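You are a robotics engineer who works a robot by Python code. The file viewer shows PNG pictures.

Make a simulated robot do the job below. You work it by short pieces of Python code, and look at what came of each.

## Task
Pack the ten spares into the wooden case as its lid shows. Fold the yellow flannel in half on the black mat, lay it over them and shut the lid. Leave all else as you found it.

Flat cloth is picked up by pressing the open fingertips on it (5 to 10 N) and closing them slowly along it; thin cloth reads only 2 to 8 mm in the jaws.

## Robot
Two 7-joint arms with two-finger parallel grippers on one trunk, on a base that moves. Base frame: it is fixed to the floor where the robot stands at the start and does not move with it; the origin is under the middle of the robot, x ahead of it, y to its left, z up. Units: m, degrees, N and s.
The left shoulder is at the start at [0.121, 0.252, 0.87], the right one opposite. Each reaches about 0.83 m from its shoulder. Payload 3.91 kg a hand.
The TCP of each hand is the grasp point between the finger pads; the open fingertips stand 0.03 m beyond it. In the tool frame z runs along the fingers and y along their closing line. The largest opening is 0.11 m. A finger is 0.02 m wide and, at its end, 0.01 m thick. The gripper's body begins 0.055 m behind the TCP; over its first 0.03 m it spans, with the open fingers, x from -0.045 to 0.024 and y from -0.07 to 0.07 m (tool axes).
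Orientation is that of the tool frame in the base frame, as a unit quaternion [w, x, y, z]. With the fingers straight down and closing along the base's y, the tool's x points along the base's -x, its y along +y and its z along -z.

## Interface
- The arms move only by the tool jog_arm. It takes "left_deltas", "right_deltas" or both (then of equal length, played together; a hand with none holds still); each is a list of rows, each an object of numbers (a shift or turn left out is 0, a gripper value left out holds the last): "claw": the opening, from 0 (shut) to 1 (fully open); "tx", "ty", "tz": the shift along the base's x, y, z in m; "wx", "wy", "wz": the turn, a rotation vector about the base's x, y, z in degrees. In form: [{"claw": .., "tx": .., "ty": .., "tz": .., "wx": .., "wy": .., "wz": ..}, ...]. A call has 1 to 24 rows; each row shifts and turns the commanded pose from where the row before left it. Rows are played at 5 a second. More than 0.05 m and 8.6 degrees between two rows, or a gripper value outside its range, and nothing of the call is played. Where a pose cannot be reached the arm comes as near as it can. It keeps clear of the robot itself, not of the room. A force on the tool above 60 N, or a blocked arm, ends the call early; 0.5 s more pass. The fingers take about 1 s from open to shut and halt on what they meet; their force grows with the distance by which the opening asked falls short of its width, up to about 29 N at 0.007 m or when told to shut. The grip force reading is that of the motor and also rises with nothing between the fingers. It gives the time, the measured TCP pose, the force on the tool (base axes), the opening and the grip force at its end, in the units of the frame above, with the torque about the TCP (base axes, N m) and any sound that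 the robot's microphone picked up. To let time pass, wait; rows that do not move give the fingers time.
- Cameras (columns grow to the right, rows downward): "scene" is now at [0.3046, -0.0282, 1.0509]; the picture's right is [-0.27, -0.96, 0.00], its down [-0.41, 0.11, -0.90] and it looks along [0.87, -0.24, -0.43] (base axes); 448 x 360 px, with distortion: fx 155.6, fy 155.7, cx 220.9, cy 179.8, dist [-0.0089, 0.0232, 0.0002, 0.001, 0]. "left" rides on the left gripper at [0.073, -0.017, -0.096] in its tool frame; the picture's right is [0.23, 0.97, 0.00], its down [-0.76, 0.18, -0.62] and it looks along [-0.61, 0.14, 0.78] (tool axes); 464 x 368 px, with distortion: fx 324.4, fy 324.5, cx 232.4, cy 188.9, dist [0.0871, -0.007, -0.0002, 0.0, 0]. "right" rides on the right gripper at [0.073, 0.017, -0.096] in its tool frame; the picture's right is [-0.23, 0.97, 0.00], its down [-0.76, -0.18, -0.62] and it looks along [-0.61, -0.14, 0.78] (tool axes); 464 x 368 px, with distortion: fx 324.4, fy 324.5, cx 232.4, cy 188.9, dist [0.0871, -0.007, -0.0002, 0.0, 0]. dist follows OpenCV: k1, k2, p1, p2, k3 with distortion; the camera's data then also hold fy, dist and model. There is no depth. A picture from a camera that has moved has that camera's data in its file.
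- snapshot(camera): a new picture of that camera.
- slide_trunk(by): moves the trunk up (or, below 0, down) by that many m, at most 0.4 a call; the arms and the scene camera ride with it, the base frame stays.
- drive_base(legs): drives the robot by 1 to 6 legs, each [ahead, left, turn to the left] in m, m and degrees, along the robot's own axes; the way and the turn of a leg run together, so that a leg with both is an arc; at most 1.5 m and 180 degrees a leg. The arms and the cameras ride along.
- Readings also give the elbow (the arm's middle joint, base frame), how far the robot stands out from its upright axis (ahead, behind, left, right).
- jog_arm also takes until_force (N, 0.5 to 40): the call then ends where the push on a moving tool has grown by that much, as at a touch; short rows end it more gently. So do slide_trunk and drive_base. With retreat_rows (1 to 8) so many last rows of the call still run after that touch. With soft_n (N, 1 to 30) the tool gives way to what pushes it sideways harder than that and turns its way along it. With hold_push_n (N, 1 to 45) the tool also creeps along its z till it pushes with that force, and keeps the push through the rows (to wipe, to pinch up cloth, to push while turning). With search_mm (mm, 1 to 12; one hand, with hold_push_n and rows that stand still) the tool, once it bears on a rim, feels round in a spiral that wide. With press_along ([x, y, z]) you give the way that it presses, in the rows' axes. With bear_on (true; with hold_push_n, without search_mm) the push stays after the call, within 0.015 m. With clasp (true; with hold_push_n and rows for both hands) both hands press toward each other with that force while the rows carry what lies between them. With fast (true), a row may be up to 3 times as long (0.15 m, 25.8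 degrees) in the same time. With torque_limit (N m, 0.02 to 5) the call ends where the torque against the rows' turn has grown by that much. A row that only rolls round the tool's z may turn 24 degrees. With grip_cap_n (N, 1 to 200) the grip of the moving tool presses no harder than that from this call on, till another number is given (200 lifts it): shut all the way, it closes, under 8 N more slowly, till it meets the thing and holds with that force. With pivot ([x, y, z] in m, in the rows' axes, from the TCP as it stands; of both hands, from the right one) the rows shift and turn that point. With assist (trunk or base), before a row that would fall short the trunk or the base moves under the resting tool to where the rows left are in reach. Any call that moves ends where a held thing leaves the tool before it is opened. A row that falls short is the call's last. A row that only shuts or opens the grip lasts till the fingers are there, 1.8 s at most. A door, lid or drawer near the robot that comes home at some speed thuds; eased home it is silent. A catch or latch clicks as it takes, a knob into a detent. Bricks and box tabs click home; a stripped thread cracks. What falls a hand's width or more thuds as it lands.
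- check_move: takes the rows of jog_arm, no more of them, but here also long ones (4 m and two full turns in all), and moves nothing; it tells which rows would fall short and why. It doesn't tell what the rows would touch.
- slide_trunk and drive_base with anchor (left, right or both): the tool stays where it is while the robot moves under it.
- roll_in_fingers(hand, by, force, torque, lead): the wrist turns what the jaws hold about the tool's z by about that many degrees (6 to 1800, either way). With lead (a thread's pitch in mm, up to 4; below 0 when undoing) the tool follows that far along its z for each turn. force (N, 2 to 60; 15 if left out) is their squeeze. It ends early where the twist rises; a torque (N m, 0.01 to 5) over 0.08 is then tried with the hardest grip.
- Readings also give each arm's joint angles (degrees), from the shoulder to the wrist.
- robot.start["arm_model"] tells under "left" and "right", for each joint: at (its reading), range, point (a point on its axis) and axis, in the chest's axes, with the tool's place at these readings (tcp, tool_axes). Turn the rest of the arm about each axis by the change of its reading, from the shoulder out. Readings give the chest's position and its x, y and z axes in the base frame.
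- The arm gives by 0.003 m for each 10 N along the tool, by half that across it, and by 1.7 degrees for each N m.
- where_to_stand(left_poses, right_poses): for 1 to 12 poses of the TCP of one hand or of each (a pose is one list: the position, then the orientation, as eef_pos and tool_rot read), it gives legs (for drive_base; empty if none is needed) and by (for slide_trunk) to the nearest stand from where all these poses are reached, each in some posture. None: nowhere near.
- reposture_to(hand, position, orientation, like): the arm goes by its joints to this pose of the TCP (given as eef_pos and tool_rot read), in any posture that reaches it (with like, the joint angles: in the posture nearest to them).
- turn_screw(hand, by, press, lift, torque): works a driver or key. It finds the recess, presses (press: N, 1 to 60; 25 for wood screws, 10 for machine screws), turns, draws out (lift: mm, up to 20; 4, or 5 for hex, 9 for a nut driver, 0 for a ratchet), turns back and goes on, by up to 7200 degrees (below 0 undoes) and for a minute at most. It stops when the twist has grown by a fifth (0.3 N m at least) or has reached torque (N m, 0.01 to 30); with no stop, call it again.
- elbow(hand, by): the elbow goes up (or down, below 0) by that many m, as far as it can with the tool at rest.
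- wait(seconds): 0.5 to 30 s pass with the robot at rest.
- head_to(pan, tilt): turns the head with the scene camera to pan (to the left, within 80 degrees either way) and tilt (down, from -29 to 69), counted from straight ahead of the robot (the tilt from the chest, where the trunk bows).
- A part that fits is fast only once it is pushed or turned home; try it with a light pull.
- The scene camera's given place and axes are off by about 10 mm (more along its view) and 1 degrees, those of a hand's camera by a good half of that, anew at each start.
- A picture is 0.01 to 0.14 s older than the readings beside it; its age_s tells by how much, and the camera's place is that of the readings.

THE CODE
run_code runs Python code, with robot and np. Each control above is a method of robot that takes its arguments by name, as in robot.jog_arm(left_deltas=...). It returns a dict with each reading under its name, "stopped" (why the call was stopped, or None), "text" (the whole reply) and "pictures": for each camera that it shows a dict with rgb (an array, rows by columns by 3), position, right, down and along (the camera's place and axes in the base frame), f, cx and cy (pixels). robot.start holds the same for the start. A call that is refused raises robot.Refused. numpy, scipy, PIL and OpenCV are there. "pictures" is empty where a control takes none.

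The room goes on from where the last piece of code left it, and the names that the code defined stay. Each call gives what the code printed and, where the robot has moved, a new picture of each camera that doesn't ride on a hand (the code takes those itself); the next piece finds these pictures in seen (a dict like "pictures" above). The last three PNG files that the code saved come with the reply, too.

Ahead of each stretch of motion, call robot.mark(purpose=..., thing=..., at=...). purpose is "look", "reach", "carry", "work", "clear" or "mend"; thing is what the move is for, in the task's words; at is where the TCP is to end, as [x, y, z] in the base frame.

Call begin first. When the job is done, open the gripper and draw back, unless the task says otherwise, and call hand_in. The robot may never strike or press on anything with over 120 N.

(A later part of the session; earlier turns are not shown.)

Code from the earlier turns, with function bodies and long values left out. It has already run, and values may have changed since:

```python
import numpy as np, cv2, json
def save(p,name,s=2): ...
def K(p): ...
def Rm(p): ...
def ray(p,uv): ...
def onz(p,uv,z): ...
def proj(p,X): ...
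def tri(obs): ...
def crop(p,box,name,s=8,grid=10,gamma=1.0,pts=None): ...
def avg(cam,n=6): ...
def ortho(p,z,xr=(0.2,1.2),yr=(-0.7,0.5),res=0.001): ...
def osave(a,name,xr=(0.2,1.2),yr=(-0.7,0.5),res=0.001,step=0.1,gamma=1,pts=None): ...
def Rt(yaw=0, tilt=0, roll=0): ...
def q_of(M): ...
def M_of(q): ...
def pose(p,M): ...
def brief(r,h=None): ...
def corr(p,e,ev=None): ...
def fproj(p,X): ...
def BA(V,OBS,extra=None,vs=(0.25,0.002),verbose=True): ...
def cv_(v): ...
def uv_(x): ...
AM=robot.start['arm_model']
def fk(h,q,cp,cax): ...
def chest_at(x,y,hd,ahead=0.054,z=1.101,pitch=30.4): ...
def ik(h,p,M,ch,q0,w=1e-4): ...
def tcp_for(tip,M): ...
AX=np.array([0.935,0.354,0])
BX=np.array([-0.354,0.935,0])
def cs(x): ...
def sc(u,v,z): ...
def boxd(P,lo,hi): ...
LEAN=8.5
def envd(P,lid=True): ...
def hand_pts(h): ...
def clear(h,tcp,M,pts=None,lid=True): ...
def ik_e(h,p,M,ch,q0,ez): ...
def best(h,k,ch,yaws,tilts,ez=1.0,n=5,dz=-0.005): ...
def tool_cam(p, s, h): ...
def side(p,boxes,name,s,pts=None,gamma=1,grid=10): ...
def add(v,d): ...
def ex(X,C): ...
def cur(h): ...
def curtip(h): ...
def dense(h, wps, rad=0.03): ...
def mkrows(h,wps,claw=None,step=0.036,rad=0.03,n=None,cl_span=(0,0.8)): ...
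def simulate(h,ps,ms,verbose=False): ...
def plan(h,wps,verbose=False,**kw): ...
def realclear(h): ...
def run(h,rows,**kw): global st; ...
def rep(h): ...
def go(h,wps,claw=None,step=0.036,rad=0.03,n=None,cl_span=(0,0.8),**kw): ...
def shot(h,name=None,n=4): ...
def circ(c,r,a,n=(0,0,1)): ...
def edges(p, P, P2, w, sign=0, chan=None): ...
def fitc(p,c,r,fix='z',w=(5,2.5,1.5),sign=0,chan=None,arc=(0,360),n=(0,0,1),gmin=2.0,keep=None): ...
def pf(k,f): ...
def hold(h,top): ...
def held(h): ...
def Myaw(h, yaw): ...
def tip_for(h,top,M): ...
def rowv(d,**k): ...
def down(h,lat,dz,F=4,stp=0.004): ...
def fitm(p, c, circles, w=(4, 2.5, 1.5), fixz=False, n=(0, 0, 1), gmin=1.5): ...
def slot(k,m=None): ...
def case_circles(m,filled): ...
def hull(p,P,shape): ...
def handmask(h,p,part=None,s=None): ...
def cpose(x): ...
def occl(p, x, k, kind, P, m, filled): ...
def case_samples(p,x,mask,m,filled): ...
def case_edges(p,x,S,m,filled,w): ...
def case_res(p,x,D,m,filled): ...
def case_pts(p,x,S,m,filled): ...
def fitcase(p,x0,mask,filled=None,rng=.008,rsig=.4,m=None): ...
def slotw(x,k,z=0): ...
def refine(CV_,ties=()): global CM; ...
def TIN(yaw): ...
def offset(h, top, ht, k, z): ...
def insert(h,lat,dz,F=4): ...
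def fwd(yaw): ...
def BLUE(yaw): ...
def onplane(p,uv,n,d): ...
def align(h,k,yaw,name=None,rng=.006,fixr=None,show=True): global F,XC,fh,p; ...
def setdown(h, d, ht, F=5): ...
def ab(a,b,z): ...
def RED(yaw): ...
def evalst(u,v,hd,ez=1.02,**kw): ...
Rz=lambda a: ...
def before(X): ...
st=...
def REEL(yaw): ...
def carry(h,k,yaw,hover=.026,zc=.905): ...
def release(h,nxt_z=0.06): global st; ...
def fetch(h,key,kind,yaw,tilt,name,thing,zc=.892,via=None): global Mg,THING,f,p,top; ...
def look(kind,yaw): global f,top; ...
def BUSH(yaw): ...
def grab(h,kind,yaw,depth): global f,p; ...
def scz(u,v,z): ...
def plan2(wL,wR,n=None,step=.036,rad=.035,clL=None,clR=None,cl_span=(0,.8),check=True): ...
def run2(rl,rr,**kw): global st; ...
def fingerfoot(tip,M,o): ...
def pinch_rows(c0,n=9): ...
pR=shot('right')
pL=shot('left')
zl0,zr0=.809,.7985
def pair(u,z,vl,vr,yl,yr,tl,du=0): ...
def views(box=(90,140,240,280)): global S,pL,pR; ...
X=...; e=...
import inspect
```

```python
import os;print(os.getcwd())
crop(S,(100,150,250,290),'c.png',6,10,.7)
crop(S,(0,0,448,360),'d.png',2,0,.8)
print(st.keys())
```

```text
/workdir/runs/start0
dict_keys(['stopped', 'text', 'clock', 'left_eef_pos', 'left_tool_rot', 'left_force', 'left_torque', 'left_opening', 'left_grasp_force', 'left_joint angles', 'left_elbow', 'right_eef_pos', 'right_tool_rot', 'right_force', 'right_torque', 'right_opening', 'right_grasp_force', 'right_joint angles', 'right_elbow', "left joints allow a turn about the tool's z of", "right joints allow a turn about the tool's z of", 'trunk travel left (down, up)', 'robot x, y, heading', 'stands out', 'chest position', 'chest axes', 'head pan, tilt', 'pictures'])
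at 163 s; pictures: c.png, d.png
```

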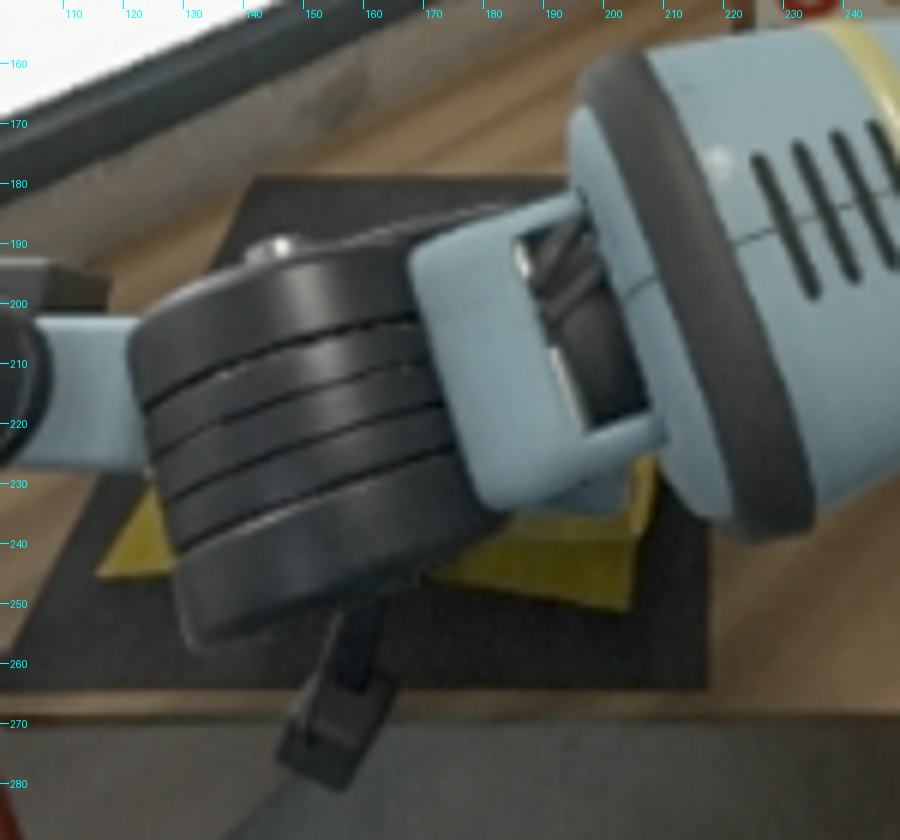

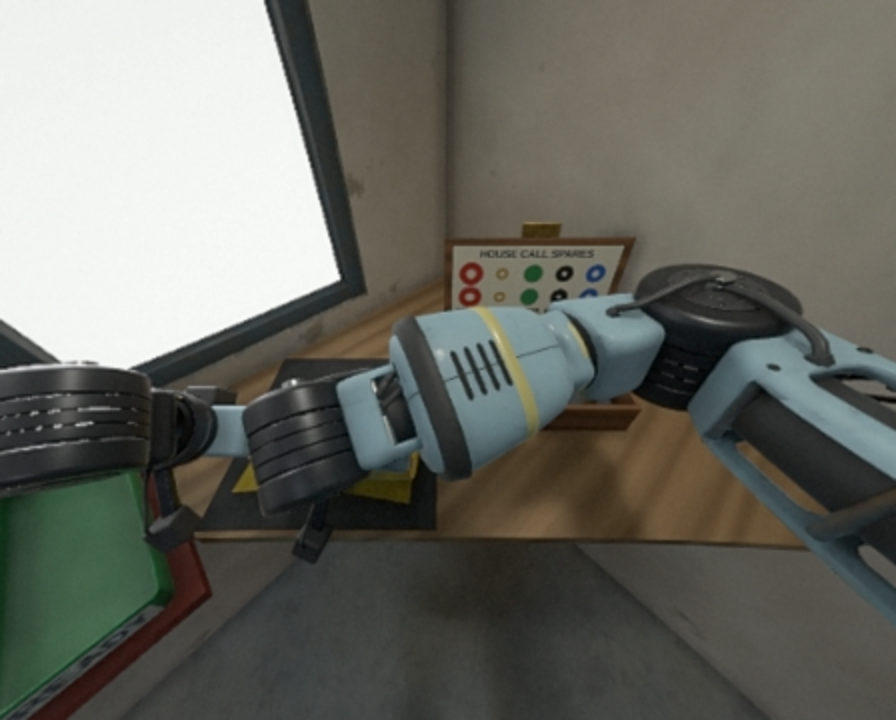

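```python
def envd(P,lid=True):
    P=np.atleast_2d(P);c=cs(P);D={}
    D['w1']=0.955-P@AX; D['w2']=P@BX+0.612
    D['tab']=boxd(c,[-.165,-.5,-.04],[.6,.5,.007])
    ab=np.c_[P@AX,P@BX,P[:,2]]
    D['shelf']=boxd(ab,[0.652,0.084,0.76],[1.0,1.0,0.806])
    D['tray']=boxd(ab,[0.662,0.103,0.78],[1.0,1.0,0.844])
    D['case']=boxd(c,[0,-.149,0],[.174,.149,.061])
    if lid:
        l=c-np.array([.174,0,.061]);s,co=np.sin(np.radians(LEAN)),np.cos(np.radians(LEAN))
        D['lid']=boxd(np.c_[l[:,0]*co-l[:,2]*s,l[:,1],l[:,0]*s+l[:,2]*co],[-.002,-.149,0],[.012,.149,.178])
        D['ltab']=boxd(np.c_[l[:,0]*co-l[:,2]*s,l[:,1],l[:,0]*s+l[:,2]*co],[-.002,-.03,0.17],[.012,.03,.202])
    return D
print(cs(np.array([[.6,0,.803]])), st['robot x, y, heading'], st['stands out'])
bx,by,bh=st['robot x, y, heading']
ch0=(np.array(st['chest position']),np.array(st['chest axes']))
def path_eval(h,wps,ch,q0=None,n=14,verb=False):
    rows,ps,ms=mkrows(h,wps,n=n)
    q=np.array(st[h+'_joint angles']) if q0 is None else q0
    emax=0;worst={}
    for i,(p,M) in enumerate(zip(ps,ms)):
        q,e,pts=ik(h,p,M,ch,q);emax=max(emax,e)
        c=clear(h,p,M,pts,True)
        for k,v in c.items():
            if k not in worst or v[1]<worst[k][1]: worst[k]=v+(i,)
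        if verb: print(i,q.round(0),round(e,4),c)
    return round(emax,4),q.round(0),worst
for d in (0,.04,.07,.10):
    ch=(ch0[0]-d*fwd(bh),ch0[1])
    for tl in (55,65,75):
        wL=[(scz(-.04,.394,zl0+.09),Rt(-22,tl-12)),(scz(-.073,.394,zl0+.034),Rt(-18,tl))]
        wR=[(scz(-.05,.239,zr0+.09),Rt(-28,tl-12)),(scz(-.087,.239,zr0+.034),Rt(-28,tl))]
        print(d,tl,'L',*path_eval('left',wL,ch));print('       R',*path_eval('right',wR,ch))
print(AM['left']['range'],AM['right']['range'])
```

```text
[[-0.0678  0.1472  0.    ]] [0.1918, 0.1753, -18.1] [0.49, 0.3, 0.58, 0.31]
0 55 L 0.0054 [ 84.  56. -84. 144.   4. -88.  87.] {'hand': ('tray', 0.042, 14), 'upper': ('tray', 0.049, 14), 'fore': ('tray', 0.049, 14)}
       R 0.0 [ 115.   -9. -111.  112.   37. -112.  132.] {'hand': ('tab', 0.052, 14), 'upper': ('case', 0.137, 14), 'fore': ('tab', 0.122, 14)}
0 65 L 0.0066 [ 72.  56. -81. 144. -16. -87.  86.] {'hand': ('tray', 0.023, 14), 'upper': ('tray', 0.019, 14), 'fore': ('tray', 0.019, 14)}
       R 0.0 [ 118.  -15. -120.  110.   36. -115.  139.] {'hand': ('tab', 0.037, 14), 'upper': ('case', 0.145, 12), 'fore': ('tab', 0.108, 14)}
0 75 L 0.006 [ 74.  56. -92. 141. -32. -87.  93.] {'hand': ('tray', 0.005, 14), 'upper': ('tray', 0.02, 14), 'fore': ('tray', 0.012, 14)}
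       R 0.0054 [ 123.  -23. -129.  108.   39. -115.  149.] {'hand': ('tab', 0.022, 14), 'upper': ('case', 0.146, 0), 'fore': ('tab', 0.097, 14)}
0.04 55 L 0.0 [ 110.   54. -108.  138.   10.  -81.   99.] {'hand': ('tray', 0.042, 14), 'upper': ('w1', 0.123, 0), 'fore': ('tray', 0.086, 14)}
       R 0.0 [ 115.   -6. -111.  107.   35. -107.  126.] {'hand': ('tab', 0.052, 14), 'upper': ('case', 0.156, 14), 'fore': ('tab', 0.124, 14)}
0.04 65 L 0.0 [ 104.   54. -111.  138.   -7.  -85.  103.] {'hand': ('tray', 0.023, 14), 'upper': ('tray', 0.101, 14), 'fore': ('tray', 0.061, 14)}
       R 0.0 [ 115.  -10. -117.  106.   28. -112.  130.] {'hand': ('tab', 0.037, 14), 'upper': ('case', 0.156, 14), 'fore': ('tab', 0.108, 14)}
0.04 75 L 0.0 [  99.   52. -113.  136.  -24.  -88.  106.] {'hand': ('tray', 0.005, 14), 'upper': ('tray', 0.079, 14), 'fore': ('tray', 0.036, 14)}
       R 0.0 [ 117.  -16. -126.  103.   28. -115.  138.] {'hand': ('tab', 0.022, 14), 'upper': ('case', 0.163, 12), 'fore': ('tab', 0.095, 14)}
0.07 55 L 0.0 [ 111.   53. -106.  133.   12.  -77.   97.] {'hand': ('tray', 0.042, 14), 'upper': ('tray', 0.126, 14), 'fore': ('tray', 0.088, 14)}
       R 0.0 [ 115.   -5. -110.  103.   34. -103.  122.] {'hand': ('tab', 0.052, 14), 'upper': ('tab', 0.166, 14), 'fore': ('tab', 0.125, 14)}
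0.07 65 L 0.0 [ 105.   53. -108.  133.   -5.  -80.  102.] {'hand': ('tray', 0.023, 14), 'upper': ('tray', 0.103, 14), 'fore': ('tray', 0.064, 14)}
       R 0.0 [ 115.   -8. -116.  102.   26. -107.  127.] {'hand': ('tab', 0.037, 14), 'upper': ('tab', 0.16, 14), 'fore': ('tab', 0.111, 14)}
0.07 75 L 0.0 [  99.   52. -109.  131.  -21.  -83.  106.] {'hand': ('tray', 0.005, 14), 'upper': ('tray', 0.081, 14), 'fore': ('tray', 0.039, 14)}
       R 0.0 [ 113.  -12. -122.  100.   20. -112.  130.] {'hand': ('tab', 0.022, 14), 'upper': ('tab', 0.152, 14), 'fore': ('tab', 0.095, 14)}
0.1 55 L 0.0 [ 111.   51. -105.  127.   15.  -73.   95.] {'hand': ('tray', 0.042, 14), 'upper': ('tray', 0.126, 14), 'fore': ('tray', 0.089, 14)}
       R 0.0 [ 115.   -4. -109.   99.   33.  -98.  119.] {'hand': ('tab', 0.052, 14), 'upper': ('tab', 0.167, 14), 'fore': ('tab', 0.125, 14)}
0.1 65 L 0.0 [ 105.   51. -105.  128.   -2.  -76.  100.] {'hand': ('tray', 0.023, 14), 'upper': ('tray', 0.104, 14), 'fore': ('tray', 0.066, 14)}
       R 0.0 [ 114.   -7. -115.   98.   25. -103.  123.] {'hand': ('tab', 0.037, 14), 'upper': ('tab', 0.162, 14), 'fore': ('tab', 0.112, 14)}
0.1 75 L 0.0 [  99.   51. -106.  126.  -19.  -79.  105.] {'hand': ('tray', 0.005, 14), 'upper': ('tray', 0.081, 14), 'fore': ('tray', 0.042, 14)}
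       R 0.0 [ 113.  -10. -121.   96.   18. -108.  127.] {'hand': ('tab', 0.022, 14), 'upper': ('tab', 0.153, 14), 'fore': ('tab', 0.099, 14)}
[[-66.0, 170.0], [-23.0, 147.0], [-147.0, 147.0], [2.0, 144.0], [-164.0, 164.0], [-115.0, 115.0], [-172.0, 172.0]] [[-66.0, 170.0], [-23.0, 147.0], [-147.0, 147.0], [2.0, 144.0], [-164.0, 164.0], [-115.0, 115.0], [-172.0, 172.0]]
at 163 s; pictures: none, as the robot has not moved
```

```python
for d in (0,.03,.05):
    ch=(ch0[0]-d*fwd(bh),ch0[1])
    for h,v,z0 in(('left',.09,zl0),('right',-.09,zr0)):
        for u,z,tl in((.15,.05,25),(.15,.085,25),(.13,.10,25),(.15,.05,35)):
            M=Rt(-28 if h=='left' else -24,tl);p=tcp_for(scz(u,v,z0+z),M)
            q,e,pts=ik(h,p,M,ch,np.array([100,20,-95,60,58,-70,90.]))
            print(d,h,u,z,tl,round(e,4),q.round(0),clear(h,p,M,pts,True))
```

```text
0 left 0.15 0.05 25 0.0 [116. -12. -90.  50.  65. -73.  56.] {'hand': ('lid', 0.028), 'upper': ('tray', 0.174), 'fore': ('lid', 0.087)}
0 left 0.15 0.085 25 0.0 [119. -11. -88.  51.  67. -76.  55.] {'hand': ('lid', 0.033), 'upper': ('tray', 0.187), 'fore': ('lid', 0.096)}
0 left 0.13 0.1 25 0.0 [120.  -9. -87.  59.  67. -79.  59.] {'hand': ('lid', 0.054), 'upper': ('tray', 0.189), 'fore': ('lid', 0.12)}
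0 left 0.15 0.05 35 0.0 [116.  -7. -94.  63.  56. -69.  68.] {'hand': ('case', 0.029), 'upper': ('tray', 0.165), 'fore': ('lid', 0.117)}
0 right 0.15 0.05 25 0.0 [114.  50. -90.  96.  65. -71.  56.] {'hand': ('w2', 0.025), 'upper': ('w2', 0.054), 'fore': ('w2', 0.054)}
0 right 0.15 0.085 25 0.0 [117.  50. -88.  97.  68. -75.  55.] {'hand': ('w2', 0.025), 'upper': ('w2', 0.053), 'fore': ('w2', 0.053)}
0 right 0.13 0.1 25 0.0 [118.  52. -87. 102.  68. -78.  57.] {'hand': ('w2', 0.039), 'upper': ('w2', 0.052), 'fore': ('w2', 0.052)}
0 right 0.15 0.05 35 0.0 [114.  53. -93. 104.  53. -66.  66.] {'hand': ('case', 0.019), 'upper': ('w2', 0.053), 'fore': ('w2', 0.053)}
0.03 left 0.15 0.05 25 0.0 [115. -18. -88.  34.  67. -70.  46.] {'hand': ('lid', 0.028), 'upper': ('tab', 0.181), 'fore': ('lid', 0.087)}
0.03 left 0.15 0.085 25 0.0 [119. -17. -86.  35.  68. -73.  45.] {'hand': ('lid', 0.033), 'upper': ('tab', 0.199), 'fore': ('lid', 0.096)}
0.03 left 0.13 0.1 25 0.0 [120. -13. -86.  47.  68. -77.  52.] {'hand': ('lid', 0.054), 'upper': ('tray', 0.196), 'fore': ('lid', 0.12)}
0.03 left 0.15 0.05 35 0.0 [115. -10. -94.  52.  58. -66.  61.] {'hand': ('case', 0.029), 'upper': ('tray', 0.17), 'fore': ('lid', 0.117)}
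0.03 right 0.15 0.05 25 0.0 [114.  46. -90.  88.  67. -70.  52.] {'hand': ('w2', 0.025), 'upper': ('w2', 0.076), 'fore': ('w2', 0.076)}
0.03 right 0.15 0.085 25 0.0 [117.  46. -88.  88.  69. -74.  51.] {'hand': ('w2', 0.025), 'upper': ('w2', 0.076), 'fore': ('w2', 0.076)}
0.03 right 0.13 0.1 25 0.0 [118.  49. -87.  94.  69. -76.  53.] {'hand': ('w2', 0.039), 'upper': ('w2', 0.073), 'fore': ('w2', 0.073)}
0.03 right 0.15 0.05 35 0.0 [114.  50. -93.  96.  55. -64.  62.] {'hand': ('case', 0.019), 'upper': ('w2', 0.073), 'fore': ('w2', 0.073)}
0.05 left 0.15 0.05 25 0.0044 [116. -23. -90.  21.  72. -66.  38.] {'hand': ('lid', 0.028), 'upper': ('tab', 0.188), 'fore': ('lid', 0.092)}
0.05 left 0.15 0.085 25 0.0037 [120. -23. -90.  21.  75. -69.  37.] {'hand': ('lid', 0.033), 'upper': ('tab', 0.207), 'fore': ('lid', 0.099)}
0.05 left 0.13 0.1 25 0.0 [120. -17. -85.  36.  69. -74.  45.] {'hand': ('lid', 0.054), 'upper': ('tray', 0.207), 'fore': ('lid', 0.12)}
0.05 left 0.15 0.05 35 0.0 [115. -14. -93.  43.  59. -63.  55.] {'hand': ('case', 0.029), 'upper': ('tray', 0.176), 'fore': ('lid', 0.117)}
0.05 right 0.15 0.05 25 0.0 [114.  43. -89.  82.  68. -69.  49.] {'hand': ('w2', 0.025), 'upper': ('w2', 0.092), 'fore': ('lid', 0.086)}
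0.05 right 0.15 0.085 25 0.0 [117.  43. -87.  83.  69. -73.  48.] {'hand': ('w2', 0.025), 'upper': ('w2', 0.091), 'fore': ('w2', 0.088)}
0.05 right 0.13 0.1 25 0.0 [118.  46. -87.  89.  70. -75.  50.] {'hand': ('w2', 0.039), 'upper': ('w2', 0.088), 'fore': ('w2', 0.088)}
0.05 right 0.15 0.05 35 0.0 [114.  47. -93.  91.  56. -62.  59.] {'hand': ('case', 0.019), 'upper': ('w2', 0.088), 'fore': ('w2', 0.088)}
at 163 s; pictures: none, as the robot has not moved
```

```python
robot.mark(purpose='work',thing='yellow flannel',at=[float(x) for x in cur('left')[0]])
st=robot.drive_base(legs=[[-0.042,0,0]],anchor='both')
print(st['stopped'],st['robot x, y, heading']);rep('left');rep('right')
print(cs(curtip('left')),cs(curtip('right')))
views((100,140,250,280))
```

```text
None [0.1532, 0.1878, -18.3]
t 164.6 stop None tip [0.7181 0.2212 0.8777] F [-2.9, -3.7, -0.3] open 0.0025 28.9 q [125.6, 53.4, -101.9, 125.3, 59.5, -70.9, 72.7] elb [0.5871, 0.5709, 1.1121] chest [0.2032, 0.1693, 1.1063]
    {'hand': ('tray', 0.1), 'upper': ('w1', 0.124), 'fore': ('w1', 0.124)} {}
t 164.6 stop None tip [0.6421 0.0789 0.8671] F [2.5, 3.2, -0.3] open 0.0018 28.5 q [116.7, 2.9, -93.4, 101.0, 57.1, -96.2, 107.4] elb [0.4611, -0.167, 1.075] chest [0.2032, 0.1693, 1.1063]
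    {'hand': ('tab', 0.108), 'upper': ('case', 0.165), 'fore': ('case', 0.165)} {}
[[-0.0517  0.3975  0.0747]] [[-0.0621  0.2364  0.0641]]
at 165 s; pictures: scene, c.png, a.png, b.png
```

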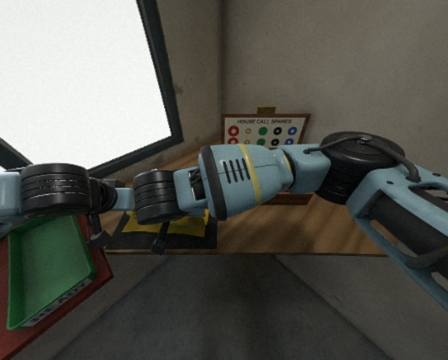

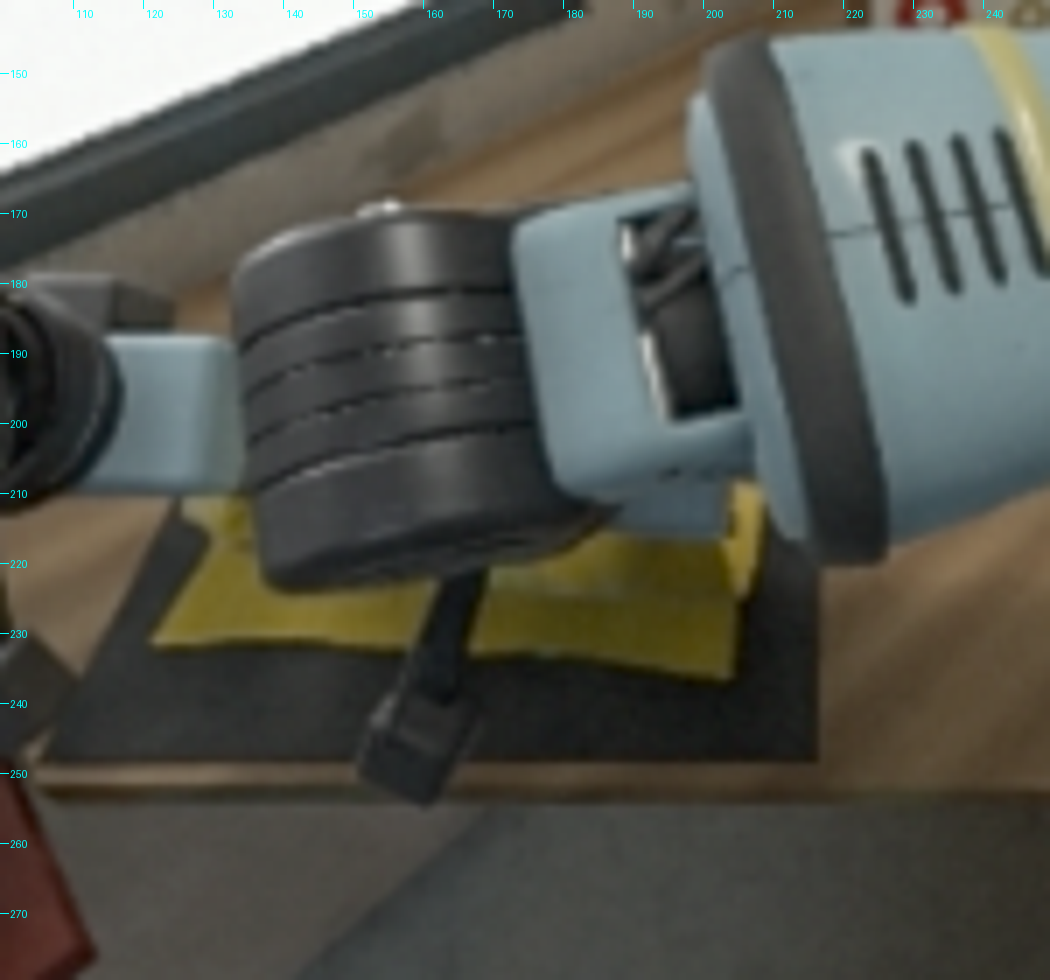

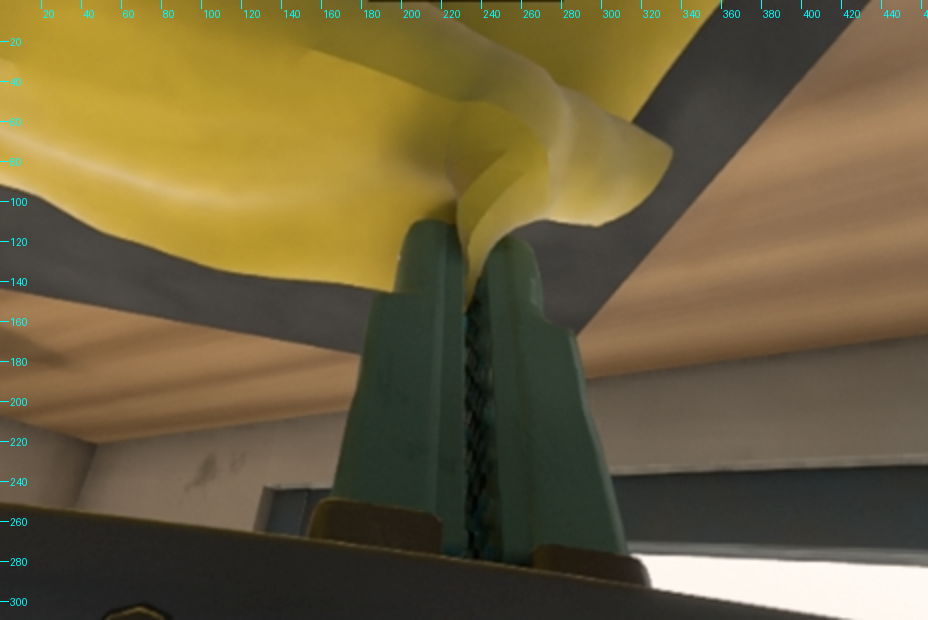

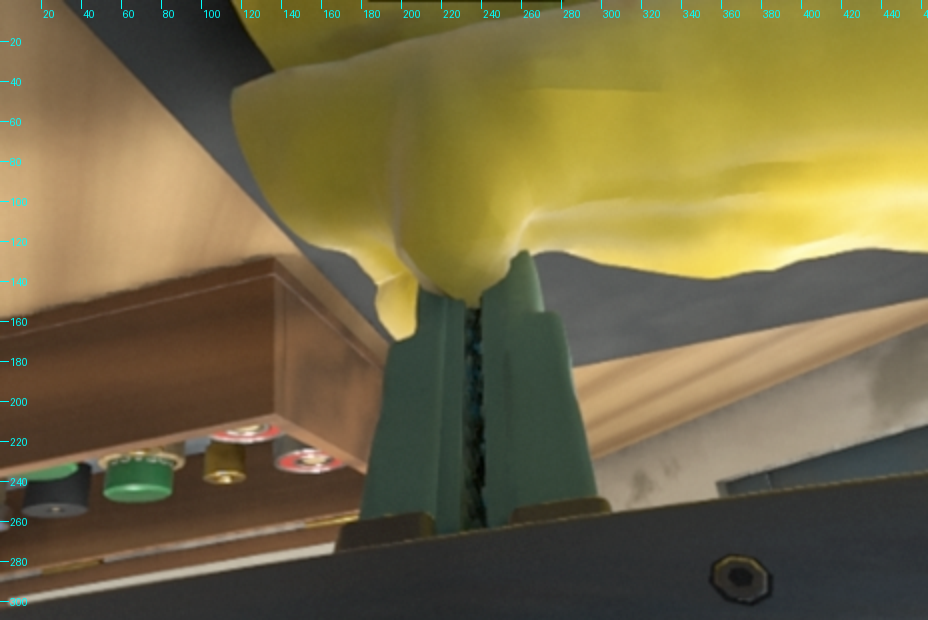

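```python
wL=[(scz(-.036,.394,zl0+.088),Rt(-22,62))]
wR=[(scz(-.046,.2385,zr0+.088),Rt(-26,62))]
rl,rr=plan2(wL,wR,n=8)
robot.mark(purpose='work',thing='yellow flannel',at=[float(x) for x in tcp_for(*wL[-1])])
run2(rl,rr)
print(cs(curtip('left')),cs(curtip('right')))
views((100,140,250,280))
```

```text
left 8 {'hand': ('tab', 0.053, 8), 'upper': ('w1', 0.124, 0), 'fore': ('tray', 0.111, 8), 'fing': ('shelf', 0.132, 0)} [ 114.   56. -105.  136.   10.  -75.   95.] [0.578 0.584 1.068]
right 8 {'hand': ('tab', 0.048, 8), 'upper': ('case', 0.165, 0), 'fore': ('tab', 0.14, 8), 'fing': ('shelf', 0.222, 7)} [ 121.   -4. -109.  107.   32. -105.  121.] [ 0.47  -0.133  1.089]
hands apart 0.016
every row is in reach
t 166.9 stop None tip [0.7298 0.2108 0.8974] F [-1.3, -1.6, 0.0] open 0.0025 28.8 q [114.2, 55.9, -104.7, 136.3, 9.6, -74.8, 94.5] elb [0.5768, 0.584, 1.0669] chest [0.2027, 0.1695, 1.1064]
    {'hand': ('tab', 0.054), 'upper': ('w1', 0.128), 'fore': ('tray', 0.111)} {"left joints allow a turn about the tool's z of": [300.0, -180.0], "right joints allow a turn about the tool's z of": [120.0, -70.0]}
t 166.9 stop None tip [0.6572 0.0747 0.8871] F [1.0, 0.6, -0.8] open 0.0018 29.1 q [120.2, -3.2, -108.8, 107.5, 31.1, -105.2, 120.6] elb [0.4689, -0.1338, 1.0878] chest [0.2027, 0.1695, 1.1064]
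    {'hand': ('tab', 0.049), 'upper': ('case', 0.18), 'fore': ('tab', 0.14)} {"left joints allow a turn about the tool's z of": [300.0, -180.0], "right joints allow a turn about the tool's z of": [120.0, -70.0]}
[[-0.0367  0.3928  0.0944]] [[-0.0466  0.2389  0.0841]]
at 167 s; pictures: scene, c.png, a.png, b.png
```

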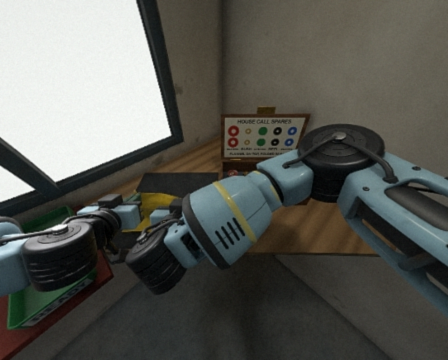

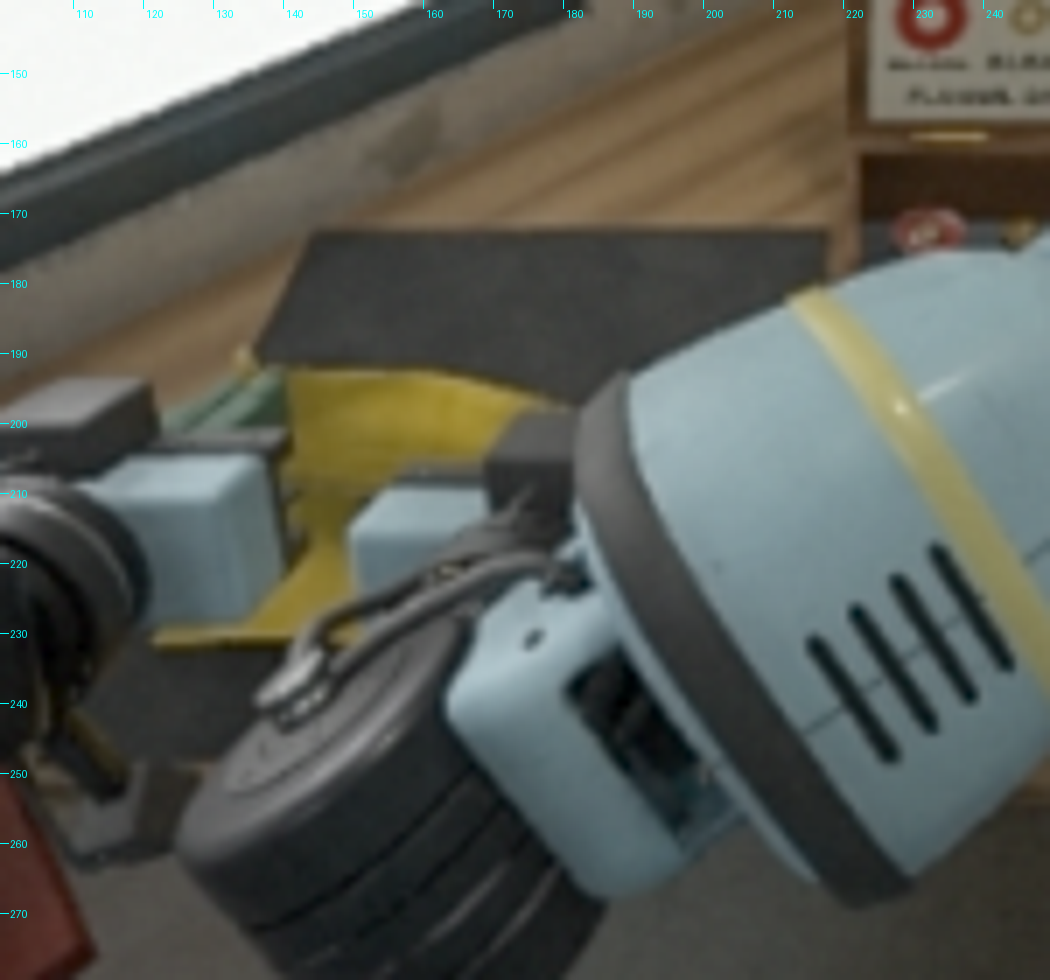

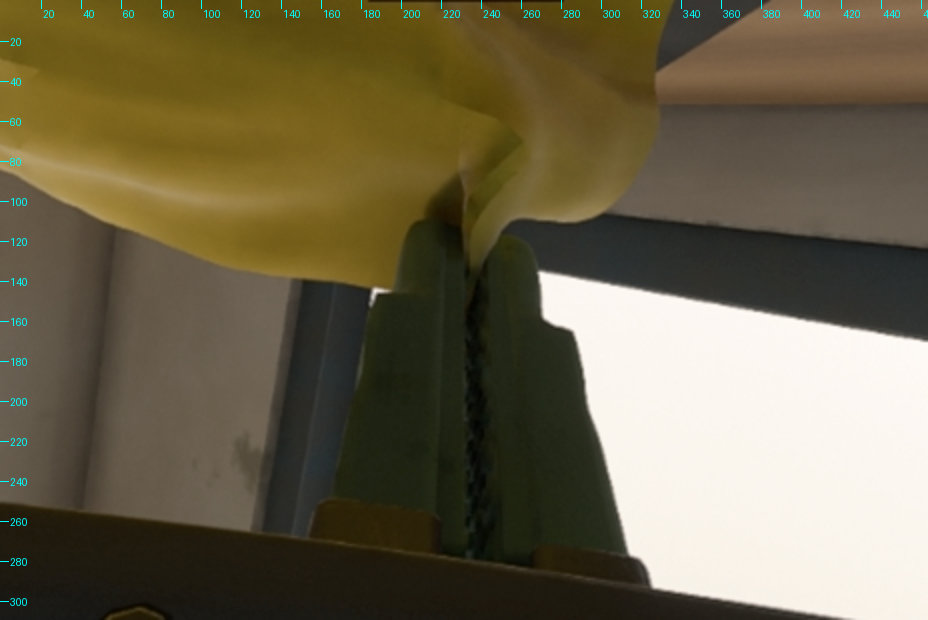

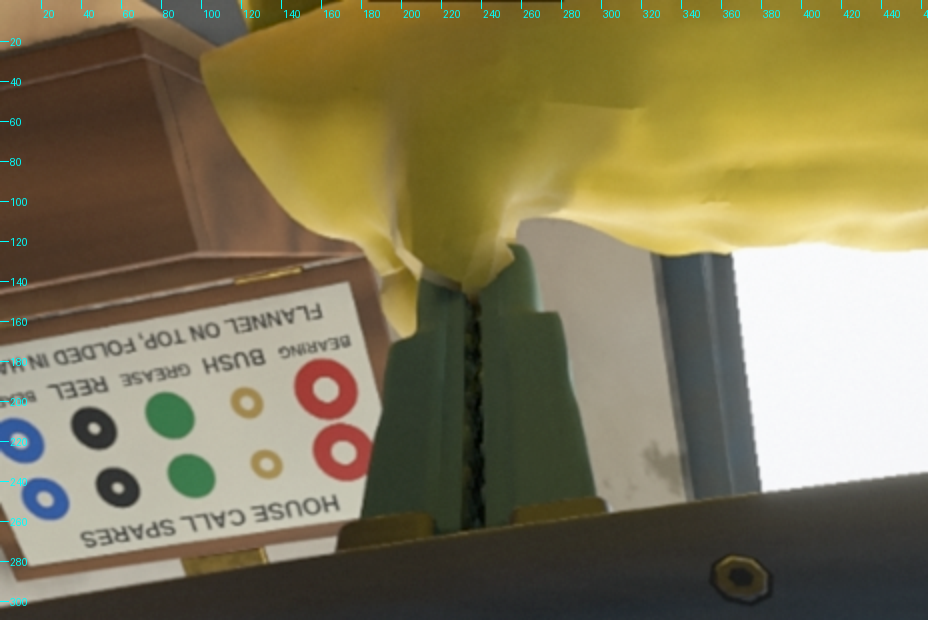

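```python
wL=[(scz(-.064,.393,zl0+.068),Rt(-20,67)),(scz(-.076,.393,zl0+.040),Rt(-19,69))]
wR=[(scz(-.076,.239,zr0+.068),Rt(-25,68)),(scz(-.090,.239,zr0+.040),Rt(-24,70))]
rl,rr=plan2(wL,wR,n=7)
M=wL[-1][1];p=tcp_for(*wL[-1]);P,r=hand_pts('left');P=P@M.T+p;D=envd(P)['tray']-r
i=np.argsort(D)[:4];print(hand_pts('left')[0][i],D[i])
M=wR[-1][1];p=tcp_for(*wR[-1]);P,r=hand_pts('right');P=P@M.T+p;D=envd(P)['tab']-r
i=np.argsort(D)[:2];print(hand_pts('right')[0][i],D[i],cs(P[i]))
```

```text
left 7 {'hand': ('tray', 0.019, 7), 'upper': ('tray', 0.096, 7), 'fore': ('tray', 0.057, 7), 'fing': ('shelf', 0.087, 7)} [ 102.   54. -111.  138.  -14.  -85.  103.] [0.572 0.58  1.02 ]
right 7 {'hand': ('tab', 0.037, 7), 'upper': ('case', 0.156, 7), 'fore': ('tab', 0.106, 7), 'fing': ('shelf', 0.183, 7)} [ 114.  -10. -119.  108.   22. -113.  130.] [ 0.47  -0.097  1.049]
hands apart 0.016
every row is in reach
[[ 0.03   0.07  -0.085]
 [ 0.03   0.07  -0.105]
 [ 0.024  0.07  -0.055]
 [ 0.03   0.035 -0.105]] [0.0195 0.0254 0.0293 0.0369]
[[ 0.024 -0.07  -0.055]
 [ 0.024 -0.035 -0.055]] [0.0372 0.0373] [[-0.1776  0.1684  0.042 ]
 [-0.1778  0.2034  0.042 ]]
at 167 s; pictures: scene
```

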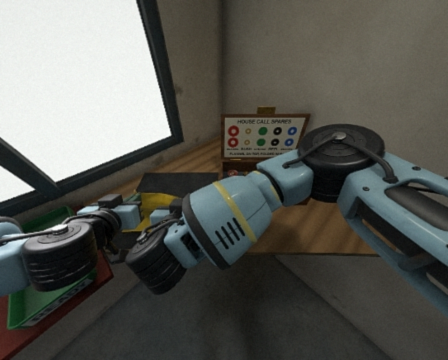

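```python
robot.mark(purpose='work',thing='yellow flannel',at=[float(x) for x in tcp_for(*wL[-1])])
run2(rl,rr,until_force=12)
print(cs(curtip('left')),cs(curtip('right')))
views((100,150,250,290))
```

```text
t 170.2 stop None tip [0.6942 0.2275 0.8481] F [-1.1, -2.2, -0.1] open 0.0025 28.9 q [102.2, 54.0, -111.1, 138.2, -14.1, -84.9, 103.7] elb [0.571, 0.58, 1.0191] chest [0.2028, 0.1694, 1.1063]
    {'hand': ('tray', 0.018), 'upper': ('tray', 0.095), 'fore': ('tray', 0.056)} {"left joints allow a turn about the tool's z of": [300.0, -170.0], "right joints allow a turn about the tool's z of": [50.0, -30.0]}
t 170.2 stop None tip [0.6179 0.0929 0.8384] F [1.0, 0.4, -0.9] open 0.0018 28.7 q [114.1, -9.9, -119.2, 107.9, 21.8, -113.1, 129.4] elb [0.4702, -0.097, 1.0489] chest [0.2028, 0.1694, 1.1063]
    {'hand': ('tab', 0.037), 'upper': ('case', 0.155), 'fore': ('tab', 0.105)} {"left joints allow a turn about the tool's z of": [300.0, -170.0], "right joints allow a turn about the tool's z of": [50.0, -30.0]}
[[-0.076   0.3932  0.0451]] [[-0.0899  0.2392  0.0354]]
at 170 s; pictures: scene, c.png, a.png, b.png
```

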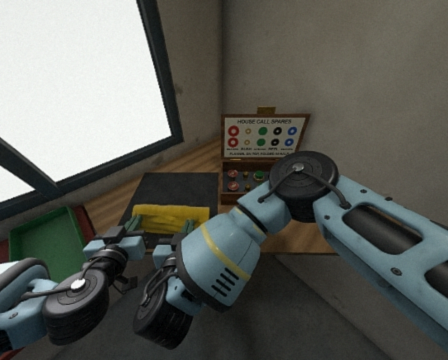

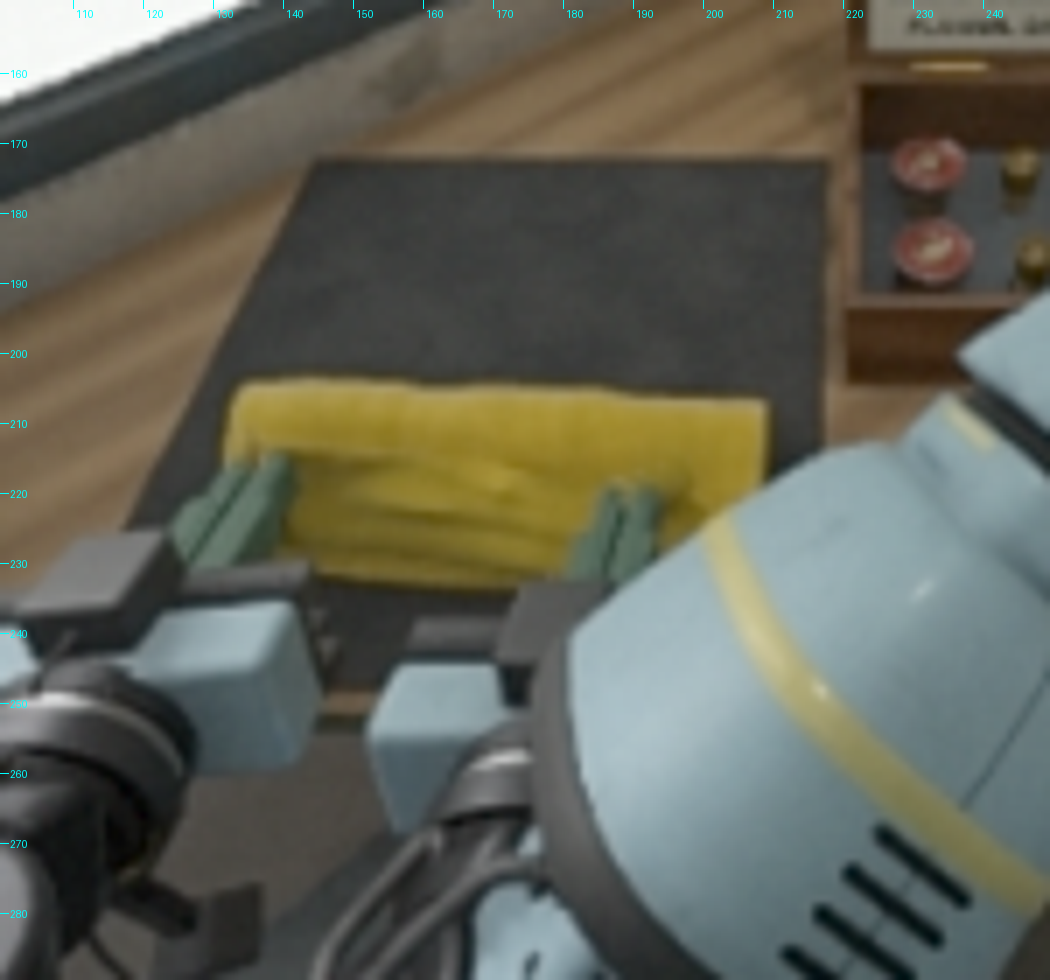

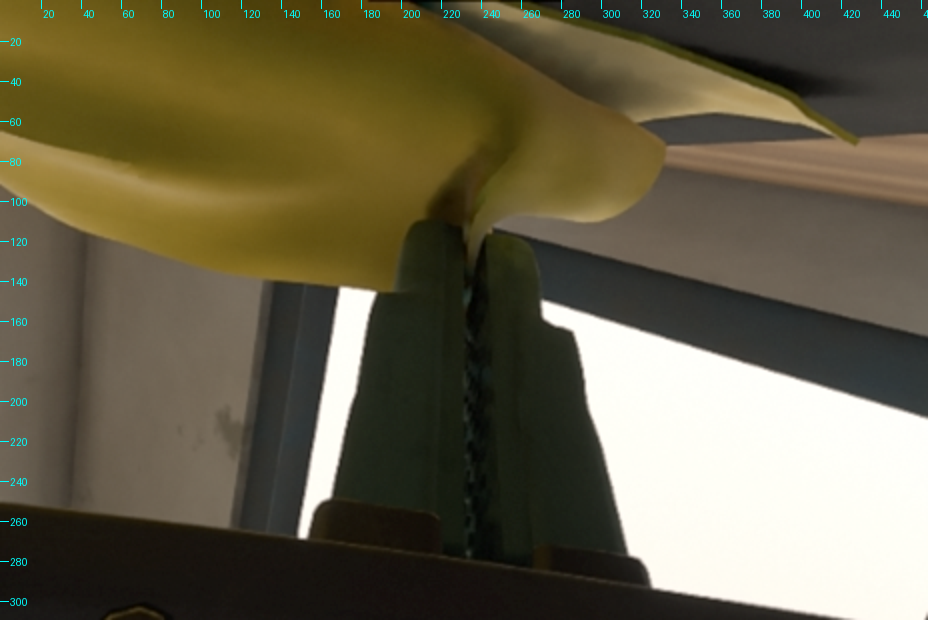

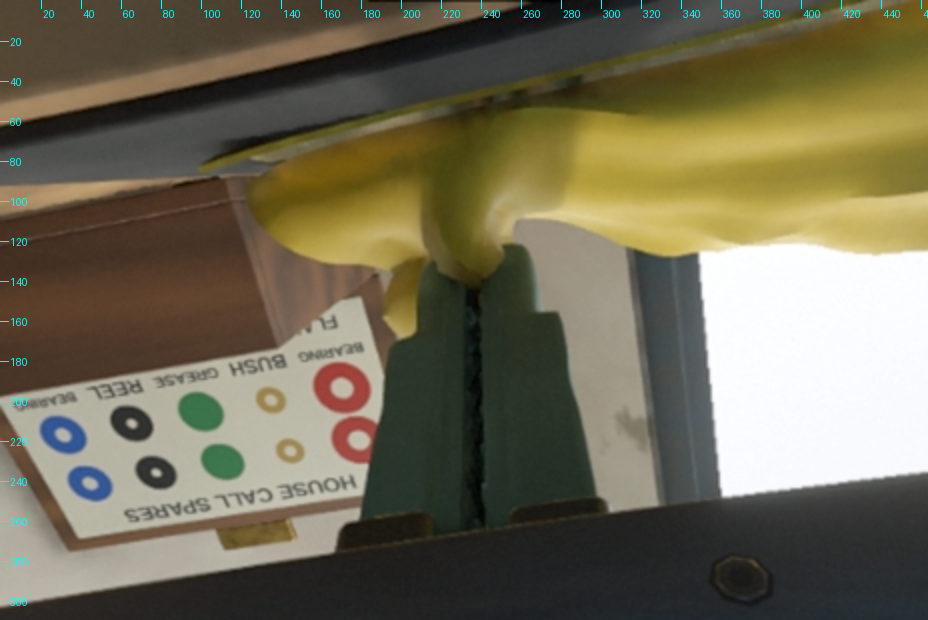

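```python
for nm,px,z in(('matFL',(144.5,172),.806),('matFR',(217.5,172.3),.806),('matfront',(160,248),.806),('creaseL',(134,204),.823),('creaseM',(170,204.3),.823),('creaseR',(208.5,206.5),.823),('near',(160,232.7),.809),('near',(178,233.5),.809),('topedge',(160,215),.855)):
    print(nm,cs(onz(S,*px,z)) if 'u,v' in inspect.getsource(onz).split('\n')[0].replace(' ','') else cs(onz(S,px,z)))
crop(S,(115,190,215,245),'c.png',11,10,.7)
```

```text
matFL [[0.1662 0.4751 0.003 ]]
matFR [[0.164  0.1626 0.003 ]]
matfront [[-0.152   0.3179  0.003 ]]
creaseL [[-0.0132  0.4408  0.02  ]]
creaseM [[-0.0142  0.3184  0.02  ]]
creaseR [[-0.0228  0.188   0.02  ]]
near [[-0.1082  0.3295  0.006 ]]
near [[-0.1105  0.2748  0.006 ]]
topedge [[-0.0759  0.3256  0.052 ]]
at 170 s; pictures: c.png
```

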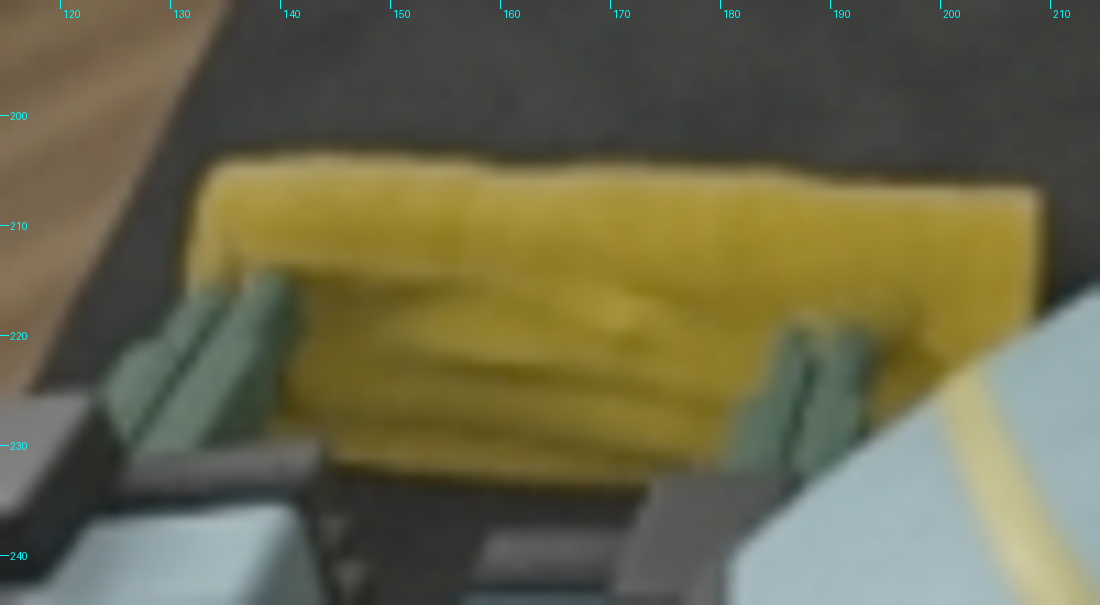

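```python
cam=cs(np.array(S['position']))[0];print(cam)
def crease_u(S,px,r,z0=.004):
    a=cs(np.array(S['position']))[0];b=cs(onz(S,px,.82))[0]
    d=(b-a)[[0,2]];d/=np.linalg.norm(d);n=np.array([-d[1],d[0]]) # up/forward normal
    # centre (uc,z0+r): n.(c-a)=-r
    uc=a[0]+(-r-n[1]*(z0+r-a[2]))/n[0]
    return round(uc+r,4),round(b[1],3)
for r in(.006,.009,.012,.015):
    print(r,[crease_u(S,px,r) for px in((136,204),(150,203.4),(170,204.2),(190,205.3),(207,206.3))],'want extent',round(.126-.57*r,4))
# near edge from hand cams
for nm,p,px in(('NL',pL,(428,71)),('NR',pR,(100,84))):
    for z in(.804,.808,.812,.816,.82): print(nm,z,cs(onz(p,px,z)).round(3))
print(cs(np.array(pL['position'])),cs(np.array(pR['position'])))
```

```text
[-0.3241  0.142   0.4478]
0.006 [(np.float64(-0.0073), np.float64(0.436)), (np.float64(-0.0048), np.float64(0.389)), (np.float64(-0.008), np.float64(0.32)), (np.float64(-0.0124), np.float64(0.251)), (np.float64(-0.0163), np.float64(0.193))] want extent 0.1226
0.009 [(np.float64(-0.0102), np.float64(0.436)), (np.float64(-0.0077), np.float64(0.389)), (np.float64(-0.0109), np.float64(0.32)), (np.float64(-0.0152), np.float64(0.251)), (np.float64(-0.0191), np.float64(0.193))] want extent 0.1209
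0.012 [(np.float64(-0.0131), np.float64(0.436)), (np.float64(-0.0106), np.float64(0.389)), (np.float64(-0.0137), np.float64(0.32)), (np.float64(-0.018), np.float64(0.251)), (np.float64(-0.0219), np.float64(0.193))] want extent 0.1192
0.015 [(np.float64(-0.016), np.float64(0.436)), (np.float64(-0.0135), np.float64(0.389)), (np.float64(-0.0166), np.float64(0.32)), (np.float64(-0.0209), np.float64(0.251)), (np.float64(-0.0247), np.float64(0.193))] want extent 0.1174
NL 0.804 [[-0.054  0.486  0.001]]
NL 0.808 [[-0.076  0.468  0.005]]
NL 0.812 [[-0.097  0.451  0.009]]
NL 0.816 [[-0.119  0.433  0.013]]
NL 0.82 [[-0.141  0.415  0.017]]
NR 0.804 [[-0.104  0.192  0.001]]
NR 0.808 [[-0.156  0.216  0.005]]
NR 0.812 [[-0.207  0.239  0.009]]
NR 0.816 [[-0.258  0.262  0.013]]
NR 0.82 [[-0.309  0.286  0.017]]
[[-0.2024  0.3649  0.0284]] [[-0.2329  0.2511  0.0111]]
at 170 s; pictures: none, as the robot has not moved
```

```python
wL=[(scz(-.062,.393,zl0+.056),Rt(-20,68)),(scz(-.040,.393,zl0+.056),Rt(-21,66)),(scz(-.031,.393,zl0+.043),Rt(-21,66))]
wR=[(scz(-.079,.239,zr0+.056),Rt(-24,70)),(scz(-.061,.239,zr0+.056),Rt(-24,69)),(scz(-.054,.239,zr0+.043),Rt(-24,69))]
rl,rr=plan2(wL,wR,n=8,rad=.015)
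robot.mark(purpose='work',thing='yellow flannel',at=[float(x) for x in tcp_for(*wL[-1])])
run2(rl,rr)
print(cs(curtip('left')),cs(curtip('right')))
views((100,150,250,290));crop(S,(115,180,215,245),'c.png',11,10,.7)
```

```text
left 8 {'hand': ('tab', 0.001, 8), 'upper': ('tray', 0.095, 0), 'fore': ('tray', 0.056, 0), 'fing': ('shelf', 0.086, 0)} [ 107.   53. -108.  132.   -5.  -75.  101.] [0.58  0.573 1.036]
right 8 {'hand': ('tab', 0.014, 8), 'upper': ('case', 0.155, 0), 'fore': ('tab', 0.09, 8), 'fing': ('shelf', 0.183, 0)} [ 116.   -7. -118.  105.   22. -107.  127.] [ 0.47  -0.114  1.059]
hands apart 0.012
every row is in reach
t 172.3 stop None tip [0.7348 0.2088 0.8524] F [-1.7, -2.4, -0.5] open 0.0025 28.8 q [107.0, 53.2, -108.5, 131.6, -4.8, -75.2, 100.8] elb [0.5801, 0.5731, 1.0371] chest [0.2027, 0.1695, 1.1062]
    {'hand': ('tab', 0.001), 'upper': ('tray', 0.113), 'fore': ('tray', 0.059)} {"left joints allow a turn about the tool's z of": [300.0, -180.0], "right joints allow a turn about the tool's z of": [120.0, -40.0]}
t 172.3 stop None tip [0.6507 0.0773 0.8417] F [1.7, 0.9, -0.6] open 0.0018 29.1 q [116.2, -7.0, -118.8, 105.2, 21.8, -106.6, 127.2] elb [0.4699, -0.1139, 1.06] chest [0.2027, 0.1695, 1.1062]
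    {'hand': ('tab', 0.014), 'upper': ('case', 0.16), 'fore': ('tab', 0.089)} {"left joints allow a turn about the tool's z of": [300.0, -180.0], "right joints allow a turn about the tool's z of": [120.0, -40.0]}
[[-0.0314  0.393   0.0494]] [[-0.0536  0.2385  0.0387]]
at 172 s; pictures: scene, a.png, b.png, c.png
```

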